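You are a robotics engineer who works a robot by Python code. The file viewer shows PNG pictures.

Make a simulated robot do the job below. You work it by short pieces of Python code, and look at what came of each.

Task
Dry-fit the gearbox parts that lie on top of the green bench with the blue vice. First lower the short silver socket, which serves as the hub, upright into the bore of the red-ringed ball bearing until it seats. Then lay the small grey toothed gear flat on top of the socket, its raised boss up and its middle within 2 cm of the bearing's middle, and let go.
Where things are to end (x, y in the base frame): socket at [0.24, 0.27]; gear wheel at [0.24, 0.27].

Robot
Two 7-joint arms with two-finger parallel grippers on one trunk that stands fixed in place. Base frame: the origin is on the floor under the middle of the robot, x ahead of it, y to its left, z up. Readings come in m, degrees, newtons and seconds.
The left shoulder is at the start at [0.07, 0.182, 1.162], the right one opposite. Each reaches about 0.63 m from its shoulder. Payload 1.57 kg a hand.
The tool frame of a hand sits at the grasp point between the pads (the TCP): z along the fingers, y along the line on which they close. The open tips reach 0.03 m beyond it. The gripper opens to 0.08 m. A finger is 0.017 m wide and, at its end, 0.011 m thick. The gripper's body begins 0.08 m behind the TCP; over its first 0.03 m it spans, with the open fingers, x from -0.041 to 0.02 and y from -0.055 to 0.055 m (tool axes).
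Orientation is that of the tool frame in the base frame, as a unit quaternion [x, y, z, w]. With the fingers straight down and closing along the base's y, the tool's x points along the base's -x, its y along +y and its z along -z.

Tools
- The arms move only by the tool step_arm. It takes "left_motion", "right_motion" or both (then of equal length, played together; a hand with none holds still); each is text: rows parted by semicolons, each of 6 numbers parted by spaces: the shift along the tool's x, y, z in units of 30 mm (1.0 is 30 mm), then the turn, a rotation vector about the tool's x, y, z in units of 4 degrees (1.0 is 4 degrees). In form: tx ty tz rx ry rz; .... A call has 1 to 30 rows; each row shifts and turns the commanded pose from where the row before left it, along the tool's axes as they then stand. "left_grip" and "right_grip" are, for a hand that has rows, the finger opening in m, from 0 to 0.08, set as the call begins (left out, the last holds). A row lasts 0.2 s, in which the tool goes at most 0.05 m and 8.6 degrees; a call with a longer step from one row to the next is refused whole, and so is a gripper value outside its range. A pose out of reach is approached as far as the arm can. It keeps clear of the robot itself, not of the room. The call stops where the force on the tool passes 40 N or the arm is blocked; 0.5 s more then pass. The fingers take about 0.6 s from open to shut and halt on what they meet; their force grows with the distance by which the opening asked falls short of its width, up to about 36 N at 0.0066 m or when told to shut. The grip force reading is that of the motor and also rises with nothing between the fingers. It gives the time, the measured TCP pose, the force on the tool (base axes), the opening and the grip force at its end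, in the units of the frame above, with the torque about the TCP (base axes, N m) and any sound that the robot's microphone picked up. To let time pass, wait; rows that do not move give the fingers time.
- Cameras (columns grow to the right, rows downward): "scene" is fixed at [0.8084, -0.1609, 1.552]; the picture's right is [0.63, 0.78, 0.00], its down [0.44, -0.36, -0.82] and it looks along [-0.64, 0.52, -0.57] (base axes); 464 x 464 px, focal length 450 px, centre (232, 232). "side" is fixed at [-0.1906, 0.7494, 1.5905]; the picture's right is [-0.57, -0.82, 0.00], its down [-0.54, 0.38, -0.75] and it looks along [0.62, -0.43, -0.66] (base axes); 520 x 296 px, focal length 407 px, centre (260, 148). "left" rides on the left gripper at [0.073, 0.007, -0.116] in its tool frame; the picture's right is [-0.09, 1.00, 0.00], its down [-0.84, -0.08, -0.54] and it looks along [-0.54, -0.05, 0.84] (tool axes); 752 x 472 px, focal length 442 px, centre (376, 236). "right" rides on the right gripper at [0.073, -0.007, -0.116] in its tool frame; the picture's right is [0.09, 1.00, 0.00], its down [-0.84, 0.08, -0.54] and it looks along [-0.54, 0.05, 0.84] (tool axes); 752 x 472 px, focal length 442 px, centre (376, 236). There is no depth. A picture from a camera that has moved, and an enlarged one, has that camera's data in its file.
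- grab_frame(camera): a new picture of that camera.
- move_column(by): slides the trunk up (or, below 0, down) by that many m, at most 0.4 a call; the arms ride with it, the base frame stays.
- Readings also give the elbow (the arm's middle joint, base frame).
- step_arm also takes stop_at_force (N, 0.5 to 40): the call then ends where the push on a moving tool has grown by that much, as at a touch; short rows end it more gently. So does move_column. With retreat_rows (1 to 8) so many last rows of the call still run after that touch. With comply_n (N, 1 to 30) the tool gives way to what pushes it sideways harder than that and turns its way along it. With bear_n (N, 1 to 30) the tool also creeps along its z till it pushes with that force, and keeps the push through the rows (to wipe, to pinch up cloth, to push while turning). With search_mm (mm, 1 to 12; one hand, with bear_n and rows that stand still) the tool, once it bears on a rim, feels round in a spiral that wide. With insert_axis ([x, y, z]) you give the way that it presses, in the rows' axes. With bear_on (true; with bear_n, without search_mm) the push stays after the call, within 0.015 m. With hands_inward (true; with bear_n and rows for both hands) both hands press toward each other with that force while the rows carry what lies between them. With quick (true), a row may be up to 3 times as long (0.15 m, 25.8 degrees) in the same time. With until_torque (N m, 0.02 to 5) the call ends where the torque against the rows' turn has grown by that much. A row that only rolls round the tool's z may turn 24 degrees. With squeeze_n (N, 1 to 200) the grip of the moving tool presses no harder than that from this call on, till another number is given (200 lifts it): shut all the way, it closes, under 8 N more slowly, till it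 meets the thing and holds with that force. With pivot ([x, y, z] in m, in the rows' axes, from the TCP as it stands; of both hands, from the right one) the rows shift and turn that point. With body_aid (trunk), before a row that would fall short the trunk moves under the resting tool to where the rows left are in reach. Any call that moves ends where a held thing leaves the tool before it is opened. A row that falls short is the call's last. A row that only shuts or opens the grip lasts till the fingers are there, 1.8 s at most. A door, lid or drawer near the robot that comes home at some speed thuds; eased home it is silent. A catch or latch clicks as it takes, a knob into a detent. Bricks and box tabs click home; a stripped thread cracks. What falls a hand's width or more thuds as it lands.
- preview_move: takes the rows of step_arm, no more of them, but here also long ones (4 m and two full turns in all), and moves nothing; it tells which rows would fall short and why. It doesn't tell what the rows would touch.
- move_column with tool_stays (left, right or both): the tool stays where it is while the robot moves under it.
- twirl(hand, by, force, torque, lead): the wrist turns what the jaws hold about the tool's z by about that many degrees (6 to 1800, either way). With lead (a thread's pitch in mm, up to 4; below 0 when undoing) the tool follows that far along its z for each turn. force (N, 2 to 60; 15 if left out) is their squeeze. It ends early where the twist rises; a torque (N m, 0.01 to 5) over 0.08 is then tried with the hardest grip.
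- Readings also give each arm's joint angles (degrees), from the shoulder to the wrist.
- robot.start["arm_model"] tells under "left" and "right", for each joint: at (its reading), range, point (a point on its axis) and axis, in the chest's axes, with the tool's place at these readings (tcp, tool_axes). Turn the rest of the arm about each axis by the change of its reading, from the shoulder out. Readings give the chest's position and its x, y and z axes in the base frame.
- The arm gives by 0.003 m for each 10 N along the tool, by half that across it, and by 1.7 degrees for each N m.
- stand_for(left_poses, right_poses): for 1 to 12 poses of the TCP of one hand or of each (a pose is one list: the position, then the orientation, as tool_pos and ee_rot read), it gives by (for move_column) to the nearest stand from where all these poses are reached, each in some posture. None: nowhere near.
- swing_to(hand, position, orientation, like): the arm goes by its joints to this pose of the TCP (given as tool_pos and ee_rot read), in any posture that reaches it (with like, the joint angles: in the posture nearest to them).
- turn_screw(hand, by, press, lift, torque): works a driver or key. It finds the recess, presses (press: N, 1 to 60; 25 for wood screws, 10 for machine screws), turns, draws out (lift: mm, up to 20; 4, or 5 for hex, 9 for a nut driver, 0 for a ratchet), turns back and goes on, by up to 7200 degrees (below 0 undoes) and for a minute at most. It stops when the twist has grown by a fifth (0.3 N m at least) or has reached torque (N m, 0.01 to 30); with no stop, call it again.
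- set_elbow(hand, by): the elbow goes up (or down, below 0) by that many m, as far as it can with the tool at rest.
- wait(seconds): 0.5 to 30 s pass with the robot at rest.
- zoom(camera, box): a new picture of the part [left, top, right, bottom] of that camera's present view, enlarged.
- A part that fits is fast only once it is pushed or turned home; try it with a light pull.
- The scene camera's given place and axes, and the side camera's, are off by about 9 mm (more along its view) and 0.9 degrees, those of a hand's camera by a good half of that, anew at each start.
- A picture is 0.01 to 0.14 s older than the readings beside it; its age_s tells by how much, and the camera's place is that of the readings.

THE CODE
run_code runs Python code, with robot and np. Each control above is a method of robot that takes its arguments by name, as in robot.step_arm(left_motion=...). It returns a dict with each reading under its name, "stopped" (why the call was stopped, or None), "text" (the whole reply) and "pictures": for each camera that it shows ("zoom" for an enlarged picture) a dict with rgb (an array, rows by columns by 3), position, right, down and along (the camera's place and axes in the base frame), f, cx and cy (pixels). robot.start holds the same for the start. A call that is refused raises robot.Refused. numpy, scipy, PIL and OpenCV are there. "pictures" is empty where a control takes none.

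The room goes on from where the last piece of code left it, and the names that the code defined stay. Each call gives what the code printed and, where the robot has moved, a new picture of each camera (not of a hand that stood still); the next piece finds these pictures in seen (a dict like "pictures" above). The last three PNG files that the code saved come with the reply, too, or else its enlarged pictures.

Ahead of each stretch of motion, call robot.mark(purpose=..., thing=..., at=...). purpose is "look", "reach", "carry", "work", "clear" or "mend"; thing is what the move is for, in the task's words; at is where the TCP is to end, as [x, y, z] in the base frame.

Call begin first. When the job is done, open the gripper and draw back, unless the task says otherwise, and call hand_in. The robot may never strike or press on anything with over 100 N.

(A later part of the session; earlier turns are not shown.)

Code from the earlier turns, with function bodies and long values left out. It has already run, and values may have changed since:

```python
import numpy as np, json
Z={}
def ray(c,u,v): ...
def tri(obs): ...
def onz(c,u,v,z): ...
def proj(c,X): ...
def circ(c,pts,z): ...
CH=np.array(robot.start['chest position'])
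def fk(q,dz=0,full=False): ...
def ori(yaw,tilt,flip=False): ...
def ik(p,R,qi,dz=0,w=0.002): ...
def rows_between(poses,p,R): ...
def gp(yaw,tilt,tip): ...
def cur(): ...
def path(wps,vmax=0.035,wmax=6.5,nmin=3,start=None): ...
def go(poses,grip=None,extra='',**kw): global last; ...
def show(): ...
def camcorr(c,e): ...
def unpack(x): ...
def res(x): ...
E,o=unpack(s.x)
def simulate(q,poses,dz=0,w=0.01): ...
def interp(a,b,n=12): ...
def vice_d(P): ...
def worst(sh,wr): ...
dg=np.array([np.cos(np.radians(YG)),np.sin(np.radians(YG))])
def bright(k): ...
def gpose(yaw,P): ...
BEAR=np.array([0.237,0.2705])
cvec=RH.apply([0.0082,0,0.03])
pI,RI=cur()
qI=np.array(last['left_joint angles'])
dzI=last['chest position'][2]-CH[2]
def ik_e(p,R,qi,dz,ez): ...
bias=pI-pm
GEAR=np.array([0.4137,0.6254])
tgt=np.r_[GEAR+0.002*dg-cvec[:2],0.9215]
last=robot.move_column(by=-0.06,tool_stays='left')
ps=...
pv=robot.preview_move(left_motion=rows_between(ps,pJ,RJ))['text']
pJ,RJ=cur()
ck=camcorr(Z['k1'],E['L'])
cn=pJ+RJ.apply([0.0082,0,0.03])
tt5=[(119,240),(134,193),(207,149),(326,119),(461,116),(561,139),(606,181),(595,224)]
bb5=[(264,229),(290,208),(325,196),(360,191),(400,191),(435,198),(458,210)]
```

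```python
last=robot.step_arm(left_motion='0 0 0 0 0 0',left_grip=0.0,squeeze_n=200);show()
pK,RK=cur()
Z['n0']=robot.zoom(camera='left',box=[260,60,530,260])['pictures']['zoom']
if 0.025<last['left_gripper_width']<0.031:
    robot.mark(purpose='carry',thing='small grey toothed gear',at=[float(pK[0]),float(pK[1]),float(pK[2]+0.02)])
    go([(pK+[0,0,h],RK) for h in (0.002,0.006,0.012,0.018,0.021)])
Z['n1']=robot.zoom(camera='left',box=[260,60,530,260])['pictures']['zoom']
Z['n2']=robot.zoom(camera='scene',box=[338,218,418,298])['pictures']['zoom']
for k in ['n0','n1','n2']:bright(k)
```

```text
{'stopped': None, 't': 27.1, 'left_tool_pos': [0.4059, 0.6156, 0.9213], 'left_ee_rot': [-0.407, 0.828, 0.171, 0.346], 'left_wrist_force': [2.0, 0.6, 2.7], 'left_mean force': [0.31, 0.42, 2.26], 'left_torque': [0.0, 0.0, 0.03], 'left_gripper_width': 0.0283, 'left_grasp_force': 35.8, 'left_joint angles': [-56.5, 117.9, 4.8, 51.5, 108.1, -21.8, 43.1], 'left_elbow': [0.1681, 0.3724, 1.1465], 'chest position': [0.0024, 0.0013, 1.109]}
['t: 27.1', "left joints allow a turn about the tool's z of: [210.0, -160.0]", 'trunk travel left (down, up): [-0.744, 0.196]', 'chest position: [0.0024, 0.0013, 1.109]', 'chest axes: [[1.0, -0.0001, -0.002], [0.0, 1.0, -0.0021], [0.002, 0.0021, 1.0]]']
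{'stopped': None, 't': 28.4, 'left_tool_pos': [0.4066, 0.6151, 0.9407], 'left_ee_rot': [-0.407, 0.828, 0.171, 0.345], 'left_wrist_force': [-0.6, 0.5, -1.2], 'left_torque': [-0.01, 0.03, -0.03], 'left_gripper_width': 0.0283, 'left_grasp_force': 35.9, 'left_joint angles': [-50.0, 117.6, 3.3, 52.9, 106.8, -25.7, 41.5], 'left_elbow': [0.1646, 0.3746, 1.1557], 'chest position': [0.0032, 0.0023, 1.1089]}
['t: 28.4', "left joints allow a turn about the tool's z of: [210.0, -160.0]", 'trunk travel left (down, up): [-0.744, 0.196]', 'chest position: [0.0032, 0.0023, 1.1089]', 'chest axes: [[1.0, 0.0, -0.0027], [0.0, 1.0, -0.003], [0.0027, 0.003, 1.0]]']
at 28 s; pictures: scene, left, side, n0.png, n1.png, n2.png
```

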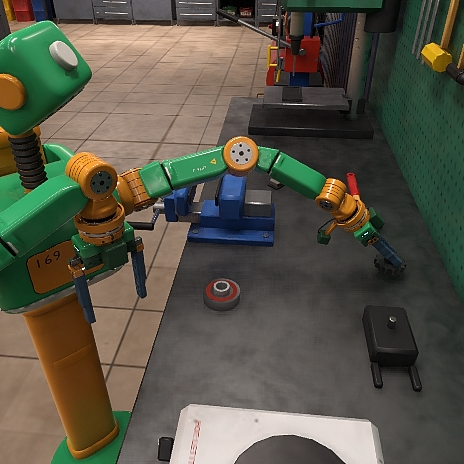

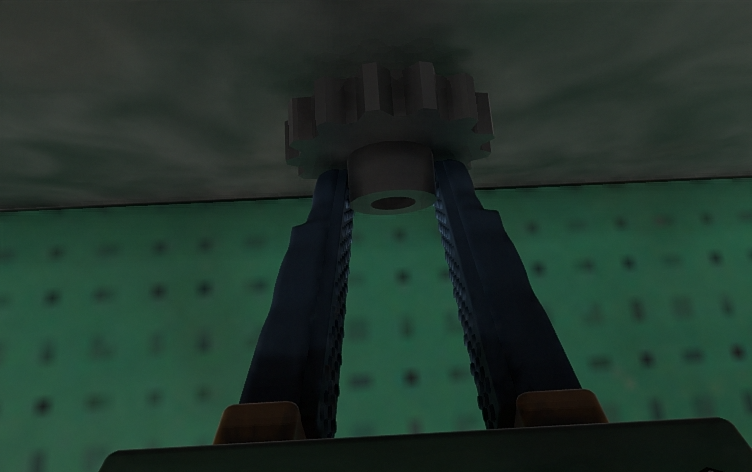

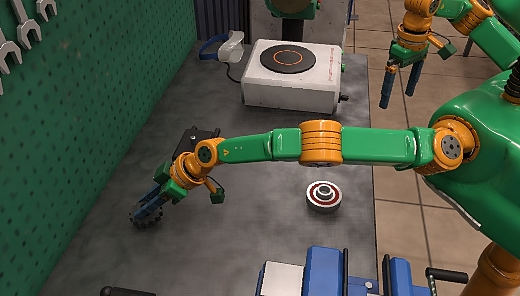

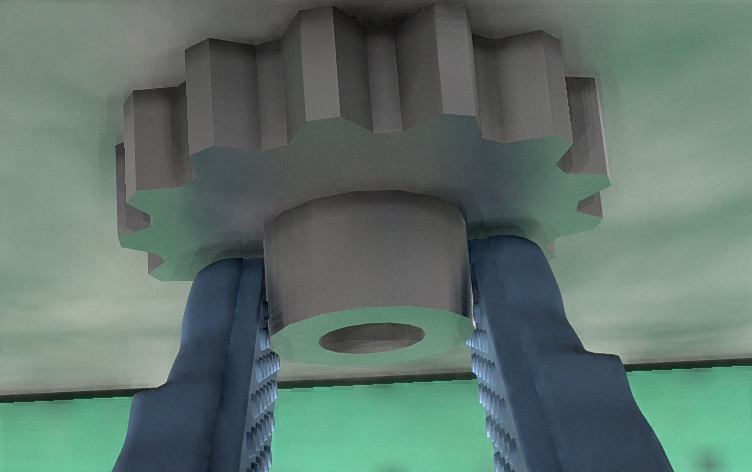

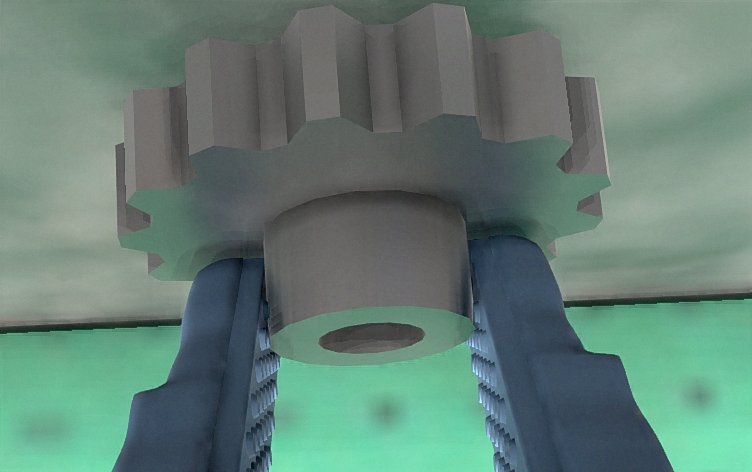

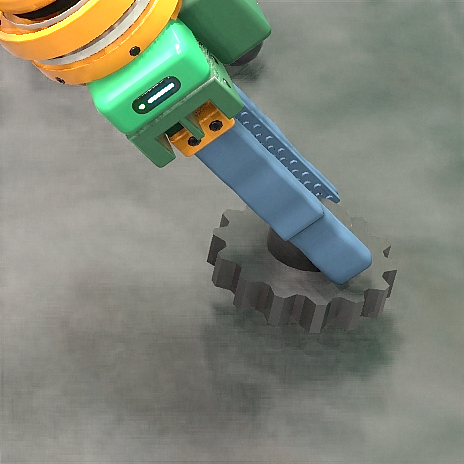

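```python
cn0=camcorr(Z['n0'],E['L'])
tt6=[(120,241),(134,194),(207,149),(324,119),(459,116),(560,138),(607,179),(599,222)]
c,D,_=circ(cn0,tt6,0.8944);print(c,D)
RG2=RK;goff=RK.inv().apply(np.r_[c,0.8803]-pK);print(goff)
p_,_=cur()
robot.mark(purpose='carry',thing='small grey toothed gear',at=[float(p_[0]),float(p_[1]),float(p_[2]+0.15)])
last=robot.move_column(by=0.15);show()
Z['i1']=robot.zoom(camera='left',box=[260,60,530,260])['pictures']['zoom']
bright('i1')
pH,RH=cur();qH=np.array(last['left_joint angles']);dzH=last['chest position'][2]-CH[2]
for yp in [-25,-35,-45]:
  wps=[gpose(30,[0.385,0.51,1.02]),gpose((30+yp)/2-5,[0.32,0.365,0.985]),gpose(yp,[*BEAR,0.94])]
  ps=path(wps)+[gpose(yp,[*BEAR,0.914]),gpose(yp,[*BEAR,0.99])]
  print(yp,len(ps),robot.preview_move(left_motion=rows_between(ps,pH,RH))['text'])
  sim=simulate(qH,ps,dzH)
  if yp==-35:
    for (p,R),(q,e,pts) in zip(ps,sim):print(p,np.round(q),round(e,3),pts[3],min(worst(pts[1],pts[5])))
```

```text
[0.4123 0.6249] 0.06985964354744781
[0.0213 0.0006 0.0368]
{'stopped': None, 't': 30.7, 'left_tool_pos': [0.4081, 0.6163, 1.0906], 'left_ee_rot': [-0.406, 0.829, 0.17, 0.344], 'left_wrist_force': [-0.1, -0.1, -1.4], 'left_torque': [-0.05, 0.06, -0.01], 'left_gripper_width': 0.0283, 'left_grasp_force': 35.7, 'left_joint angles': [-49.4, 117.6, 3.2, 53.2, 106.3, -25.9, 41.7], 'left_elbow': [0.1621, 0.3748, 1.3071], 'chest position': [0.0038, 0.0032, 1.2573]}
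['t: 30.7', 'trunk travel left (down, up): [-0.894, 0.046]', 'chest position: [0.0038, 0.0032, 1.2573]', 'chest axes: [[1.0, 0.0, -0.0029], [0.0, 1.0, -0.0031], [0.0029, 0.0031, 1.0]]']
-25 17 every row is in reach
-35 18 every row is in reach
[0.4058 0.6081 1.0884] [-50. 117.   4.  54. 106. -25.  41.] 0.0 [0.1612 0.3755 1.3052] 0.185
[0.399  0.5835 1.0817] [-37. 119. -12.  68.  97. -18.  52.] 0.0 [0.1484 0.3752 1.3248] 0.159
[0.39   0.5515 1.0731] [-22. 115. -21.  82.  72. -18.  67.] 0.001 [0.121  0.3827 1.3292] 0.134
[0.3809 0.5209 1.0652] [ -7. 113. -32.  93.  56. -19.  75.] 0.0 [0.0974 0.3879 1.3274] 0.115
[0.3719 0.4925 1.0584] [  5. 112. -43. 102.  45. -18.  79.] 0.0 [0.0805 0.3895 1.327 ] 0.101
[0.3627 0.4665 1.0526] [ 14. 113. -52. 108.  36. -16.  82.] 0.0 [0.0666 0.39   1.3265] 0.091
[0.353  0.4424 1.0473] [ 22. 114. -61. 113.  29. -14.  83.] 0.0 [0.0542 0.3897 1.3255] 0.084
[0.3425 0.42   1.0422] [ 29. 114. -69. 117.  23. -11.  82.] 0.0 [0.0428 0.3891 1.3238] 0.078
[0.3308 0.3986 1.0367] [ 35. 115. -76. 120.  18.  -7.  80.] 0.0 [0.0321 0.3882 1.3214] 0.074
[0.3175 0.378  1.0304] [ 40. 117. -83. 123.  13.  -4.  77.] 0.0 [0.0219 0.387  1.3182] 0.071
[0.3024 0.3576 1.0227] [ 45. 118. -90. 125.  10.  -0.  73.] 0.0 [0.0121 0.3857 1.314 ] 0.069
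[0.2853 0.3373 1.0136] [ 50. 118. -98. 126.   6.   4.  68.] 0.0 [0.0032 0.3843 1.3091] 0.07
[0.2668 0.317  1.0033] [  54.  119. -105.  127.    3.    7.   63.] 0.0 [-0.0043  0.383   1.3039] 0.074
[0.2473 0.2967 0.9924] [  57.  119. -112.  128.   -0.   10.   58.] 0.0 [-0.0098  0.3821  1.2983] 0.083
[0.2324 0.2815 0.9839] [  59.  119. -117.  128.   -2.   12.   54.] 0.0 [-0.0124  0.3818  1.294 ] 0.092
[0.2274 0.2765 0.981 ] [  60.  119. -119.  128.   -3.   12.   52.] 0.0 [-0.0131  0.3819  1.2924] 0.095
[0.2274 0.2765 0.955 ] [  71.  116. -132.  123.   -2.   12.   48.] 0.0 [-0.0096  0.386   1.2684] 0.099
[0.2274 0.2765 1.031 ] [  47.  129. -101.  136.   -4.   17.   61.] 0.0 [-0.0214  0.3646  1.3372] 0.08
-45 19 every row is in reach
at 31 s; pictures: scene, right, left, side, i1.png
```

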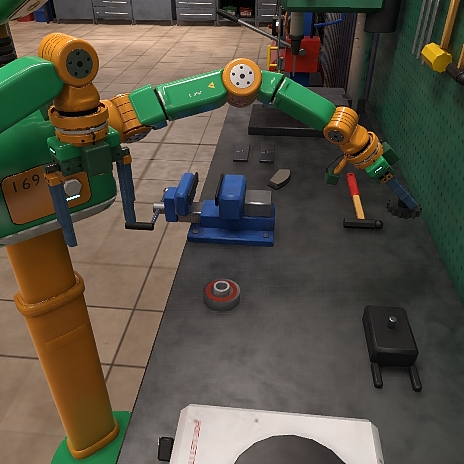

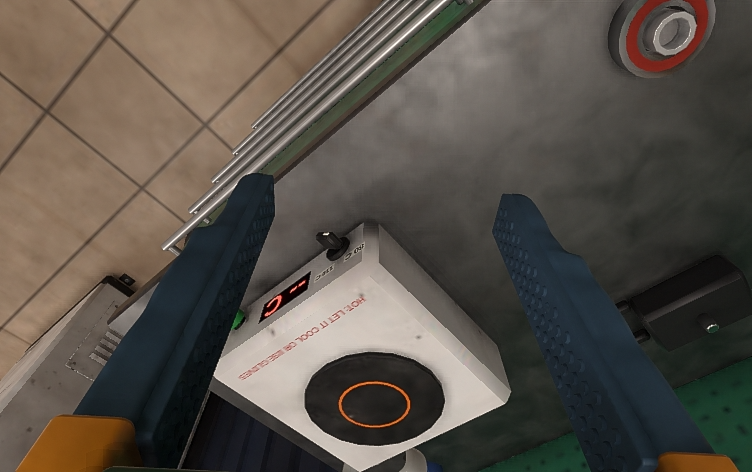

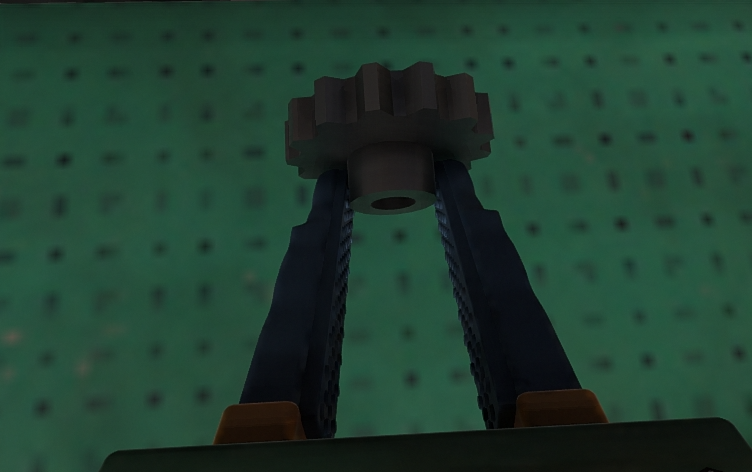

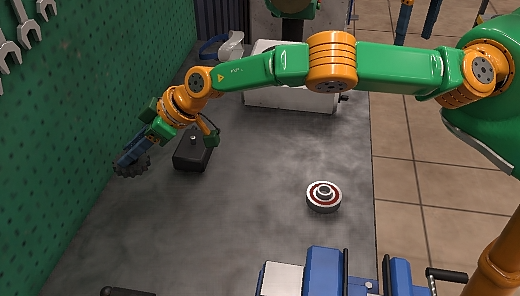

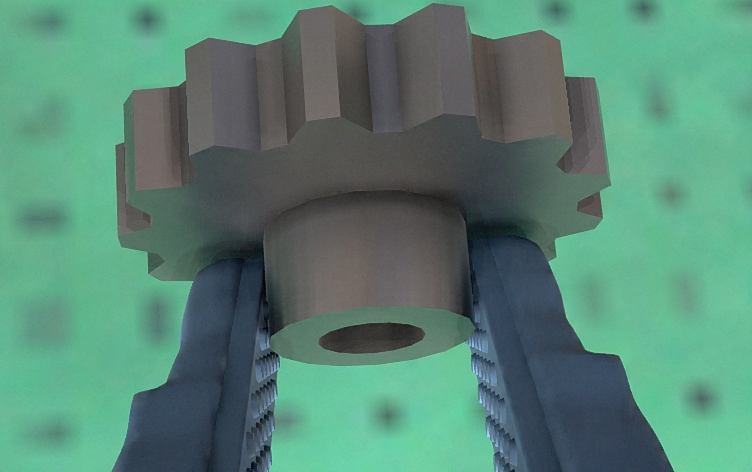

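```python
YP=-33
pf,Rf=gpose(YP,[*BEAR,0.916])
robot.mark(purpose='carry',thing='small grey toothed gear',at=[float(x) for x in pf])
wps=[gpose(30,[0.385,0.51,1.02]),gpose((30+YP)/2-5,[0.32,0.365,0.985]),gpose(YP,[*BEAR,0.941])]
go(path(wps,vmax=0.03,wmax=5.5))
pL,RL=cur();print('gear bottom',pL+RL.apply(goff),'gear up',(RL*RG2.inv()).apply([0,0,1]))
Z['o1']=robot.zoom(camera='left',box=[240,0,540,230])['pictures']['zoom']
Z['o2']=robot.zoom(camera='scene',box=[182,240,262,320])['pictures']['zoom']
Z['o3']=robot.zoom(camera='side',box=[280,155,368,220])['pictures']['zoom']
```

```text
{'stopped': None, 't': 35.5, 'left_tool_pos': [0.2243, 0.2779, 0.981], 'left_ee_rot': [0.263, 0.884, -0.11, 0.372], 'left_wrist_force': [0.7, 0.5, -2.3], 'left_torque': [0.02, 0.04, 0.01], 'left_gripper_width': 0.0283, 'left_grasp_force': 35.4, 'left_joint angles': [64.4, 122.1, -122.8, 130.2, -10.4, 11.0, 58.4], 'left_elbow': [-0.0279, 0.3796, 1.2901], 'chest position': [0.0016, 0.0021, 1.2565]}
['t: 35.5', "left joints allow a turn about the tool's z of: [290.0, -180.0]", 'trunk travel left (down, up): [-0.894, 0.046]', 'chest position: [0.0016, 0.0021, 1.2565]', 'chest axes: [[1.0, 0.0, -0.0014], [0.0, 1.0, -0.0022], [0.0014, 0.0022, 1.0]]']
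gear bottom [0.2342 0.2722 0.94  ] gear up [-0.0031  0.0024  1.    ]
at 36 s; pictures: scene, left, side, 116_zoom.png, 117_zoom.png, 118_zoom.png
```

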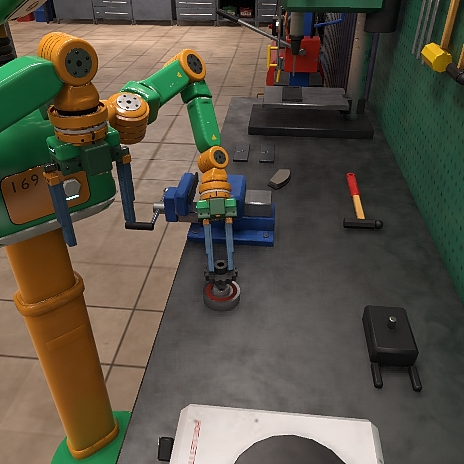

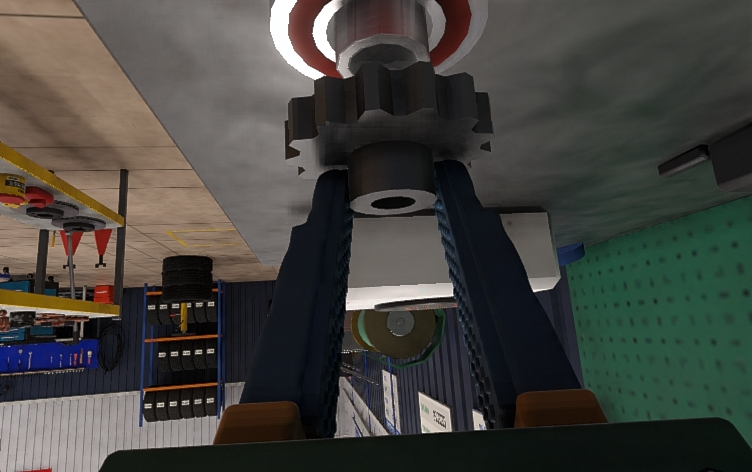

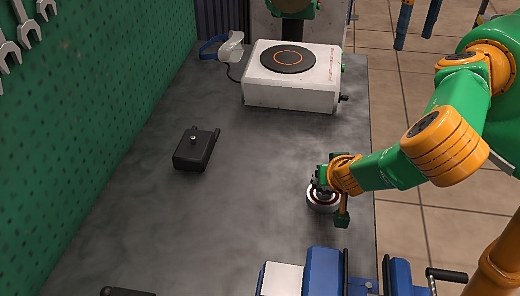

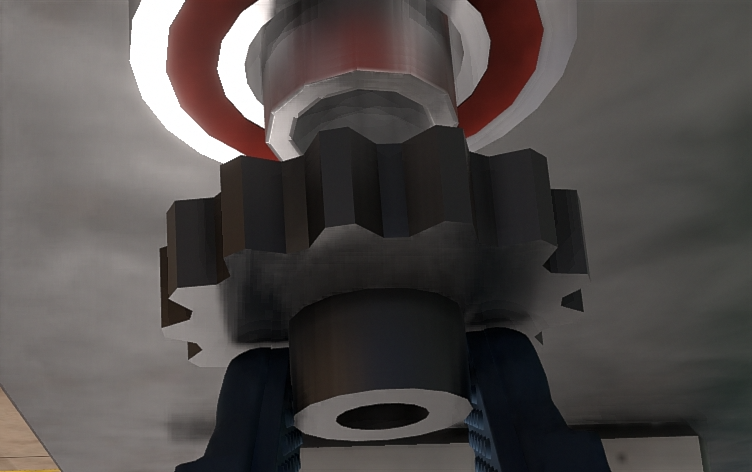

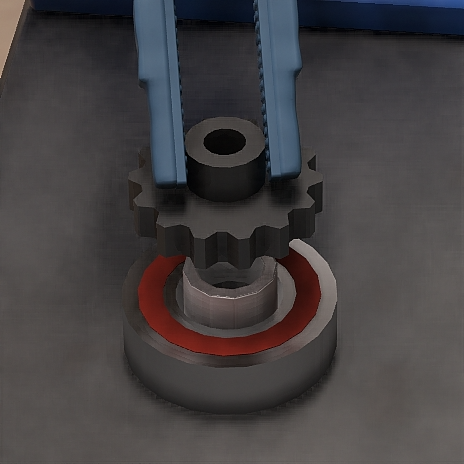

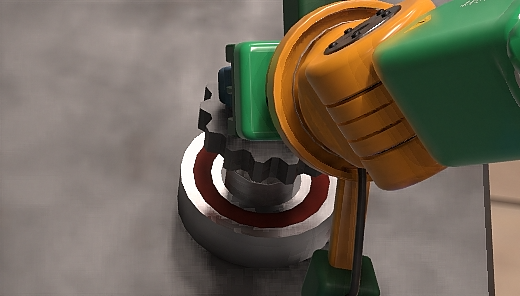

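```python
co=camcorr(Z['o1'],E['L']);cs=camcorr(Z['o2'],E['S'])
sp=[(267,142),(275,111),(307,83),(358,70),(410,74),(449,95)]
for z in [0.915,0.916,0.917]:print('socket',z,circ(co,sp,z)[:2])
print('bearing',circ(co,[(130,55),(139,88),(162,119),(198,148),(142,0),(577,25),(570,62),(548,98),(512,130)],0.903)[:2])
gt=pL+RL.apply(goff)+[0,0,0.03]
print('gear boss top expected',gt,'tri',tri([(co,382,416),(cs,225,141)]))
print('scene: gear',onz(cs,225,141,gt[2]),'socket',circ(cs,[(184,272),(195,290),(216,298),(243,296),(265,286),(277,268)],0.916)[:2],'bearing',circ(cs,[(123,292),(337,292),(230,367),(160,348),(300,348)],0.903)[:2])
```

```text
socket 0.915 (array([0.2396, 0.2686]), np.float64(0.03490998726038356))
socket 0.916 (array([0.2383, 0.2695]), np.float64(0.03454888890698936))
socket 0.917 (array([0.2371, 0.2703]), np.float64(0.03418779055360476))
bearing (array([0.2377, 0.2697]), np.float64(0.07971338653713934))
gear boss top expected [0.2342 0.2722 0.97  ] tri (array([0.2327, 0.2718, 0.9709]), [array([-0.0003, -0.0005, -0.    ]), array([0.0003, 0.0005, 0.    ])])
scene: gear [0.2316 0.2719 0.97  ] socket (array([0.2367, 0.2689]), np.float64(0.0341383213421625)) bearing (array([0.2361, 0.2697]), np.float64(0.0786591494699082))
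at 36 s; pictures: none, as the robot has not moved
```

```python
d=np.array([0.004,-0.0026,0])
robot.mark(purpose='carry',thing='small grey toothed gear',at=[float(x) for x in pL+d+[0,0,-0.024]])
ps=[(pL+d*t+[0,0,-h],RL) for t,h in [(0.35,0.004),(0.75,0.0085),(1,0.013),(1,0.0175),(1,0.0208),(1,0.023),(1,0.0246),(1,0.026),(1,0.0273)]]
go(ps,stop_at_force=3)
pM,RM=cur();print('gear bottom',pM+RM.apply(goff))
Z['q1']=robot.zoom(camera='left',box=[240,0,540,230])['pictures']['zoom']
Z['q2']=robot.zoom(camera='scene',box=[182,240,262,320])['pictures']['zoom']
Z['q3']=robot.zoom(camera='side',box=[280,155,368,220])['pictures']['zoom']
```

```text
{'stopped': "stopped in row 9 (left hand): the force on the tool changed by as much as was asked; the commanded pose now lies on the row's line, as far along as the tool got", 't': 37.8, 'left_tool_pos': [0.2287, 0.2732, 0.9564], 'left_ee_rot': [0.262, 0.884, -0.109, 0.372], 'left_wrist_force': [0.1, 0.7, 0.3], 'left_torque': [-0.01, 0.0, 0.0], 'left_gripper_width': 0.0283, 'left_grasp_force': 36.2, 'left_joint angles': [74.8, 118.1, -134.4, 126.0, -9.7, 8.6, 54.7], 'left_elbow': [-0.0198, 0.3798, 1.2645], 'chest position': [0.0014, 0.0017, 1.2566]}
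['t: 37.8', "left joints allow a turn about the tool's z of: [290.0, -190.0]", 'trunk travel left (down, up): [-0.894, 0.046]', 'chest position: [0.0014, 0.0017, 1.2566]', 'chest axes: [[1.0, 0.0, -0.0013], [0.0, 1.0, -0.0018], [0.0013, 0.0018, 1.0]]', "stopped in row 9 (left hand): the force on the tool changed by as much as was asked; the commanded pose now lies on the row's line, as far along as the tool got"]
gear bottom [0.2386 0.2675 0.9154]
at 38 s; pictures: scene, left, side, 121_zoom.png, 122_zoom.png, 123_zoom.png
```

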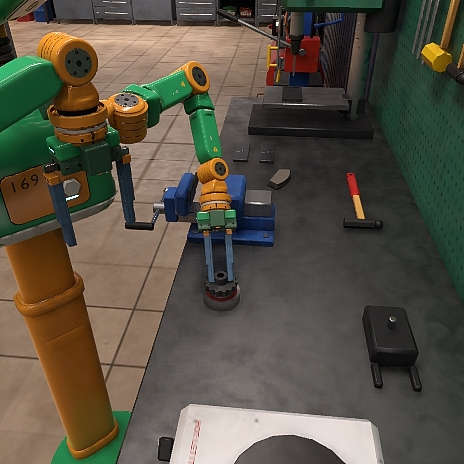

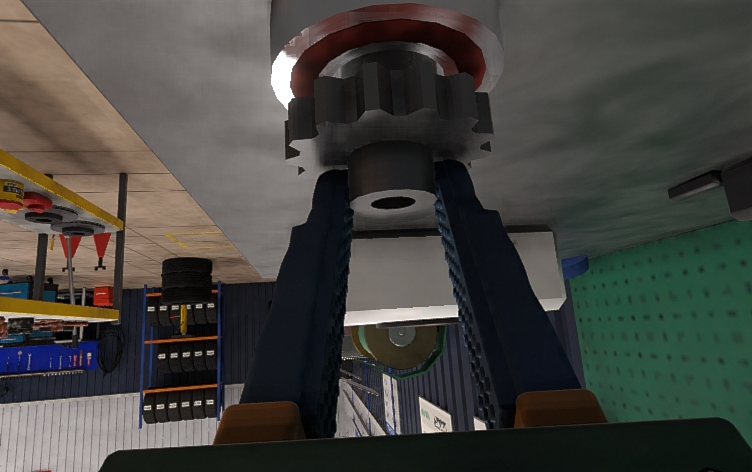

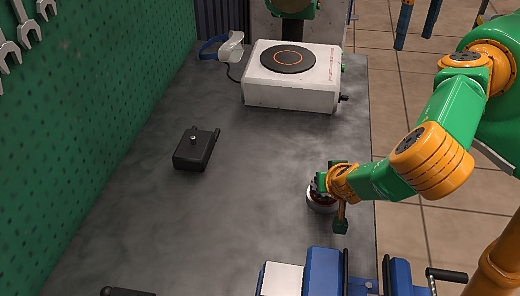

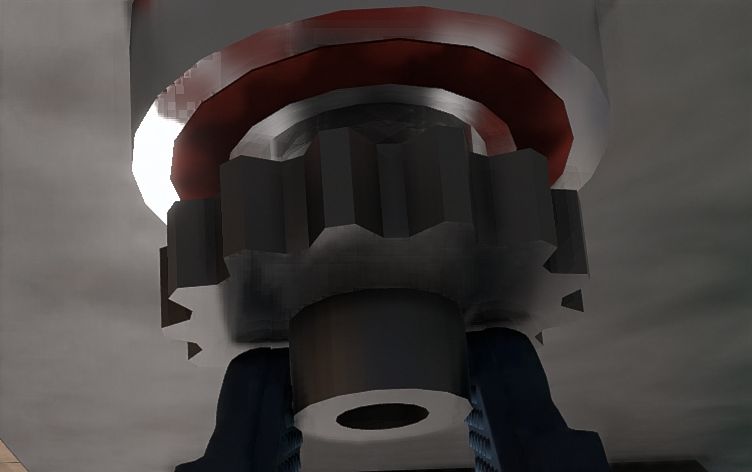

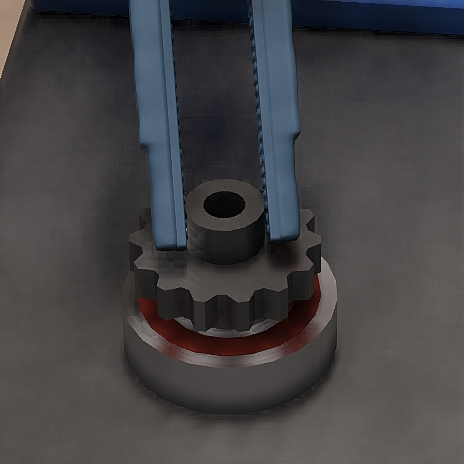

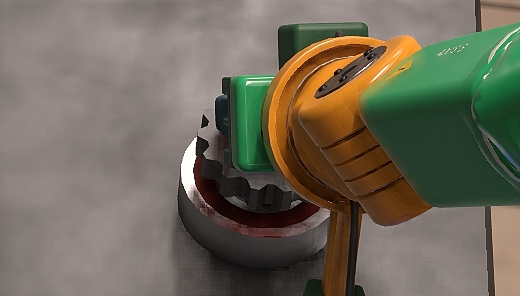

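```python
end=pM+[0.0,0.025,0.095]
ps=[(pM,RM)]+[(pM+[0,y,h],RM) for y,h in [(0,0.006),(0,0.02),(0.004,0.042),(0.013,0.066),(0.021,0.086),(0.025,0.095)]]
pv=robot.preview_move(left_motion=rows_between(ps,pM,RM))['text'];print(pv)
if pv.startswith('every row'):
    robot.mark(purpose='clear',thing='small grey toothed gear',at=[float(x) for x in end])
    go(ps,grip=0.046)
Z['r2']=robot.zoom(camera='scene',box=[182,245,262,325])['pictures']['zoom']
Z['r3']=robot.zoom(camera='side',box=[280,155,368,220])['pictures']['zoom']
Z['r1']=robot.zoom(camera='right',box=[590,0,740,100])['pictures']['zoom']
```

```text
every row is in reach
{'stopped': None, 't': 39.8, 'left_tool_pos': [0.2292, 0.2986, 1.0528], 'left_ee_rot': [0.262, 0.885, -0.109, 0.37], 'left_wrist_force': [0.2, -0.7, 0.1], 'left_torque': [-0.01, 0.01, 0.01], 'left_gripper_width': 0.0463, 'left_grasp_force': 0.0, 'left_joint angles': [45.8, 134.9, -95.9, 133.8, -6.7, 23.6, 68.2], 'left_elbow': [-0.0334, 0.3527, 1.3516], 'chest position': [0.0012, 0.0026, 1.2574]}
['t: 39.8', "left joints allow a turn about the tool's z of: [300.0, -170.0]", 'trunk travel left (down, up): [-0.894, 0.046]', 'chest position: [0.0012, 0.0026, 1.2574]', 'chest axes: [[1.0, 0.0, -0.0011], [0.0, 1.0, -0.0017], [0.0011, 0.0017, 1.0]]']
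at 40 s; pictures: scene, left, side, 127_zoom.png, 128_zoom.png, 129_zoom.png
```

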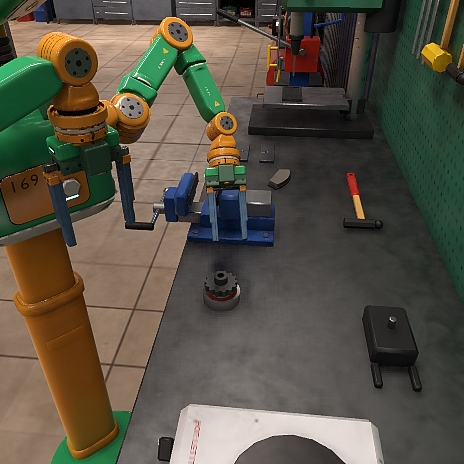

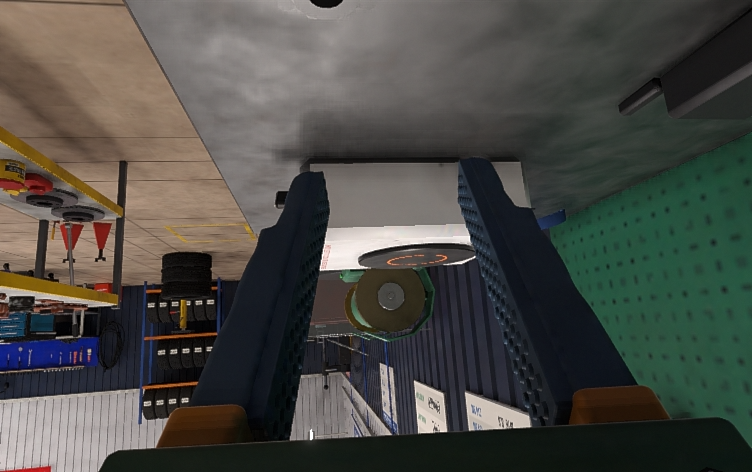

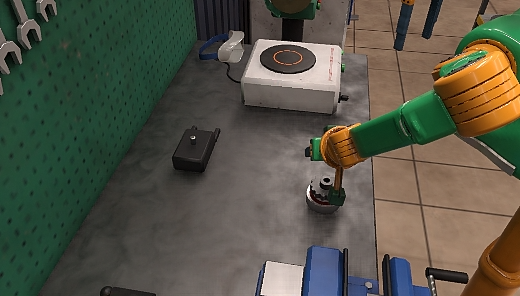

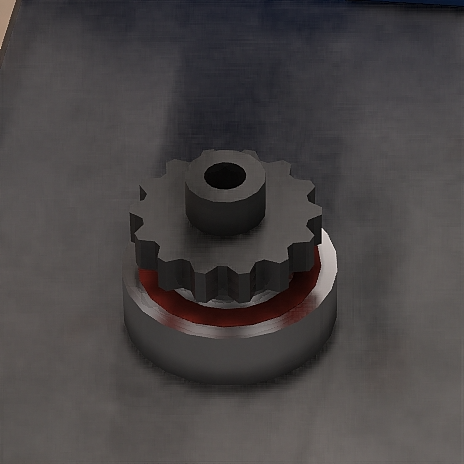

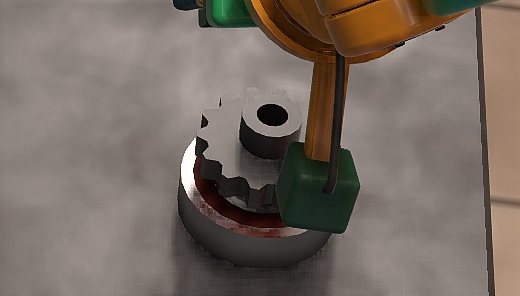

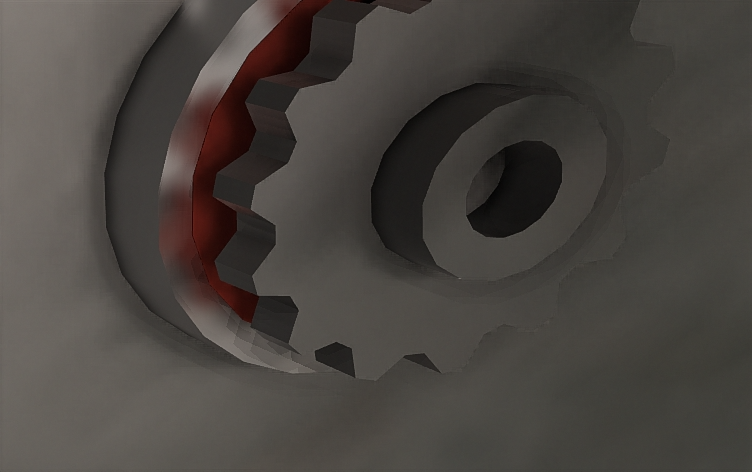

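```python
X,r=tri([(camcorr(Z['r2'],E['S']),225,176),(camcorr(Z['r3'],E['D']),272,114),(camcorr(Z['r1'],E['R']),514,189)]);print(X,r)
b=circ(camcorr(Z['r2'],E['S']),[(123,263),(337,263),(230,338),(160,319),(300,319)],0.903)[0]
print('bearing',b,'offset mm',np.linalg.norm(X[:2]-b)*1000)
```

```text
[0.2365 0.2679 0.946 ] [array([0.    , 0.0002, 0.0002]), array([-0.0002, -0.0001, -0.0001]), array([ 0.0002, -0.0002, -0.0001])]
bearing [0.2361 0.2697] offset mm 1.7927915448879588
at 40 s; pictures: none, as the robot has not moved
```

Request:
hand_in()

```text
Handed in.
```

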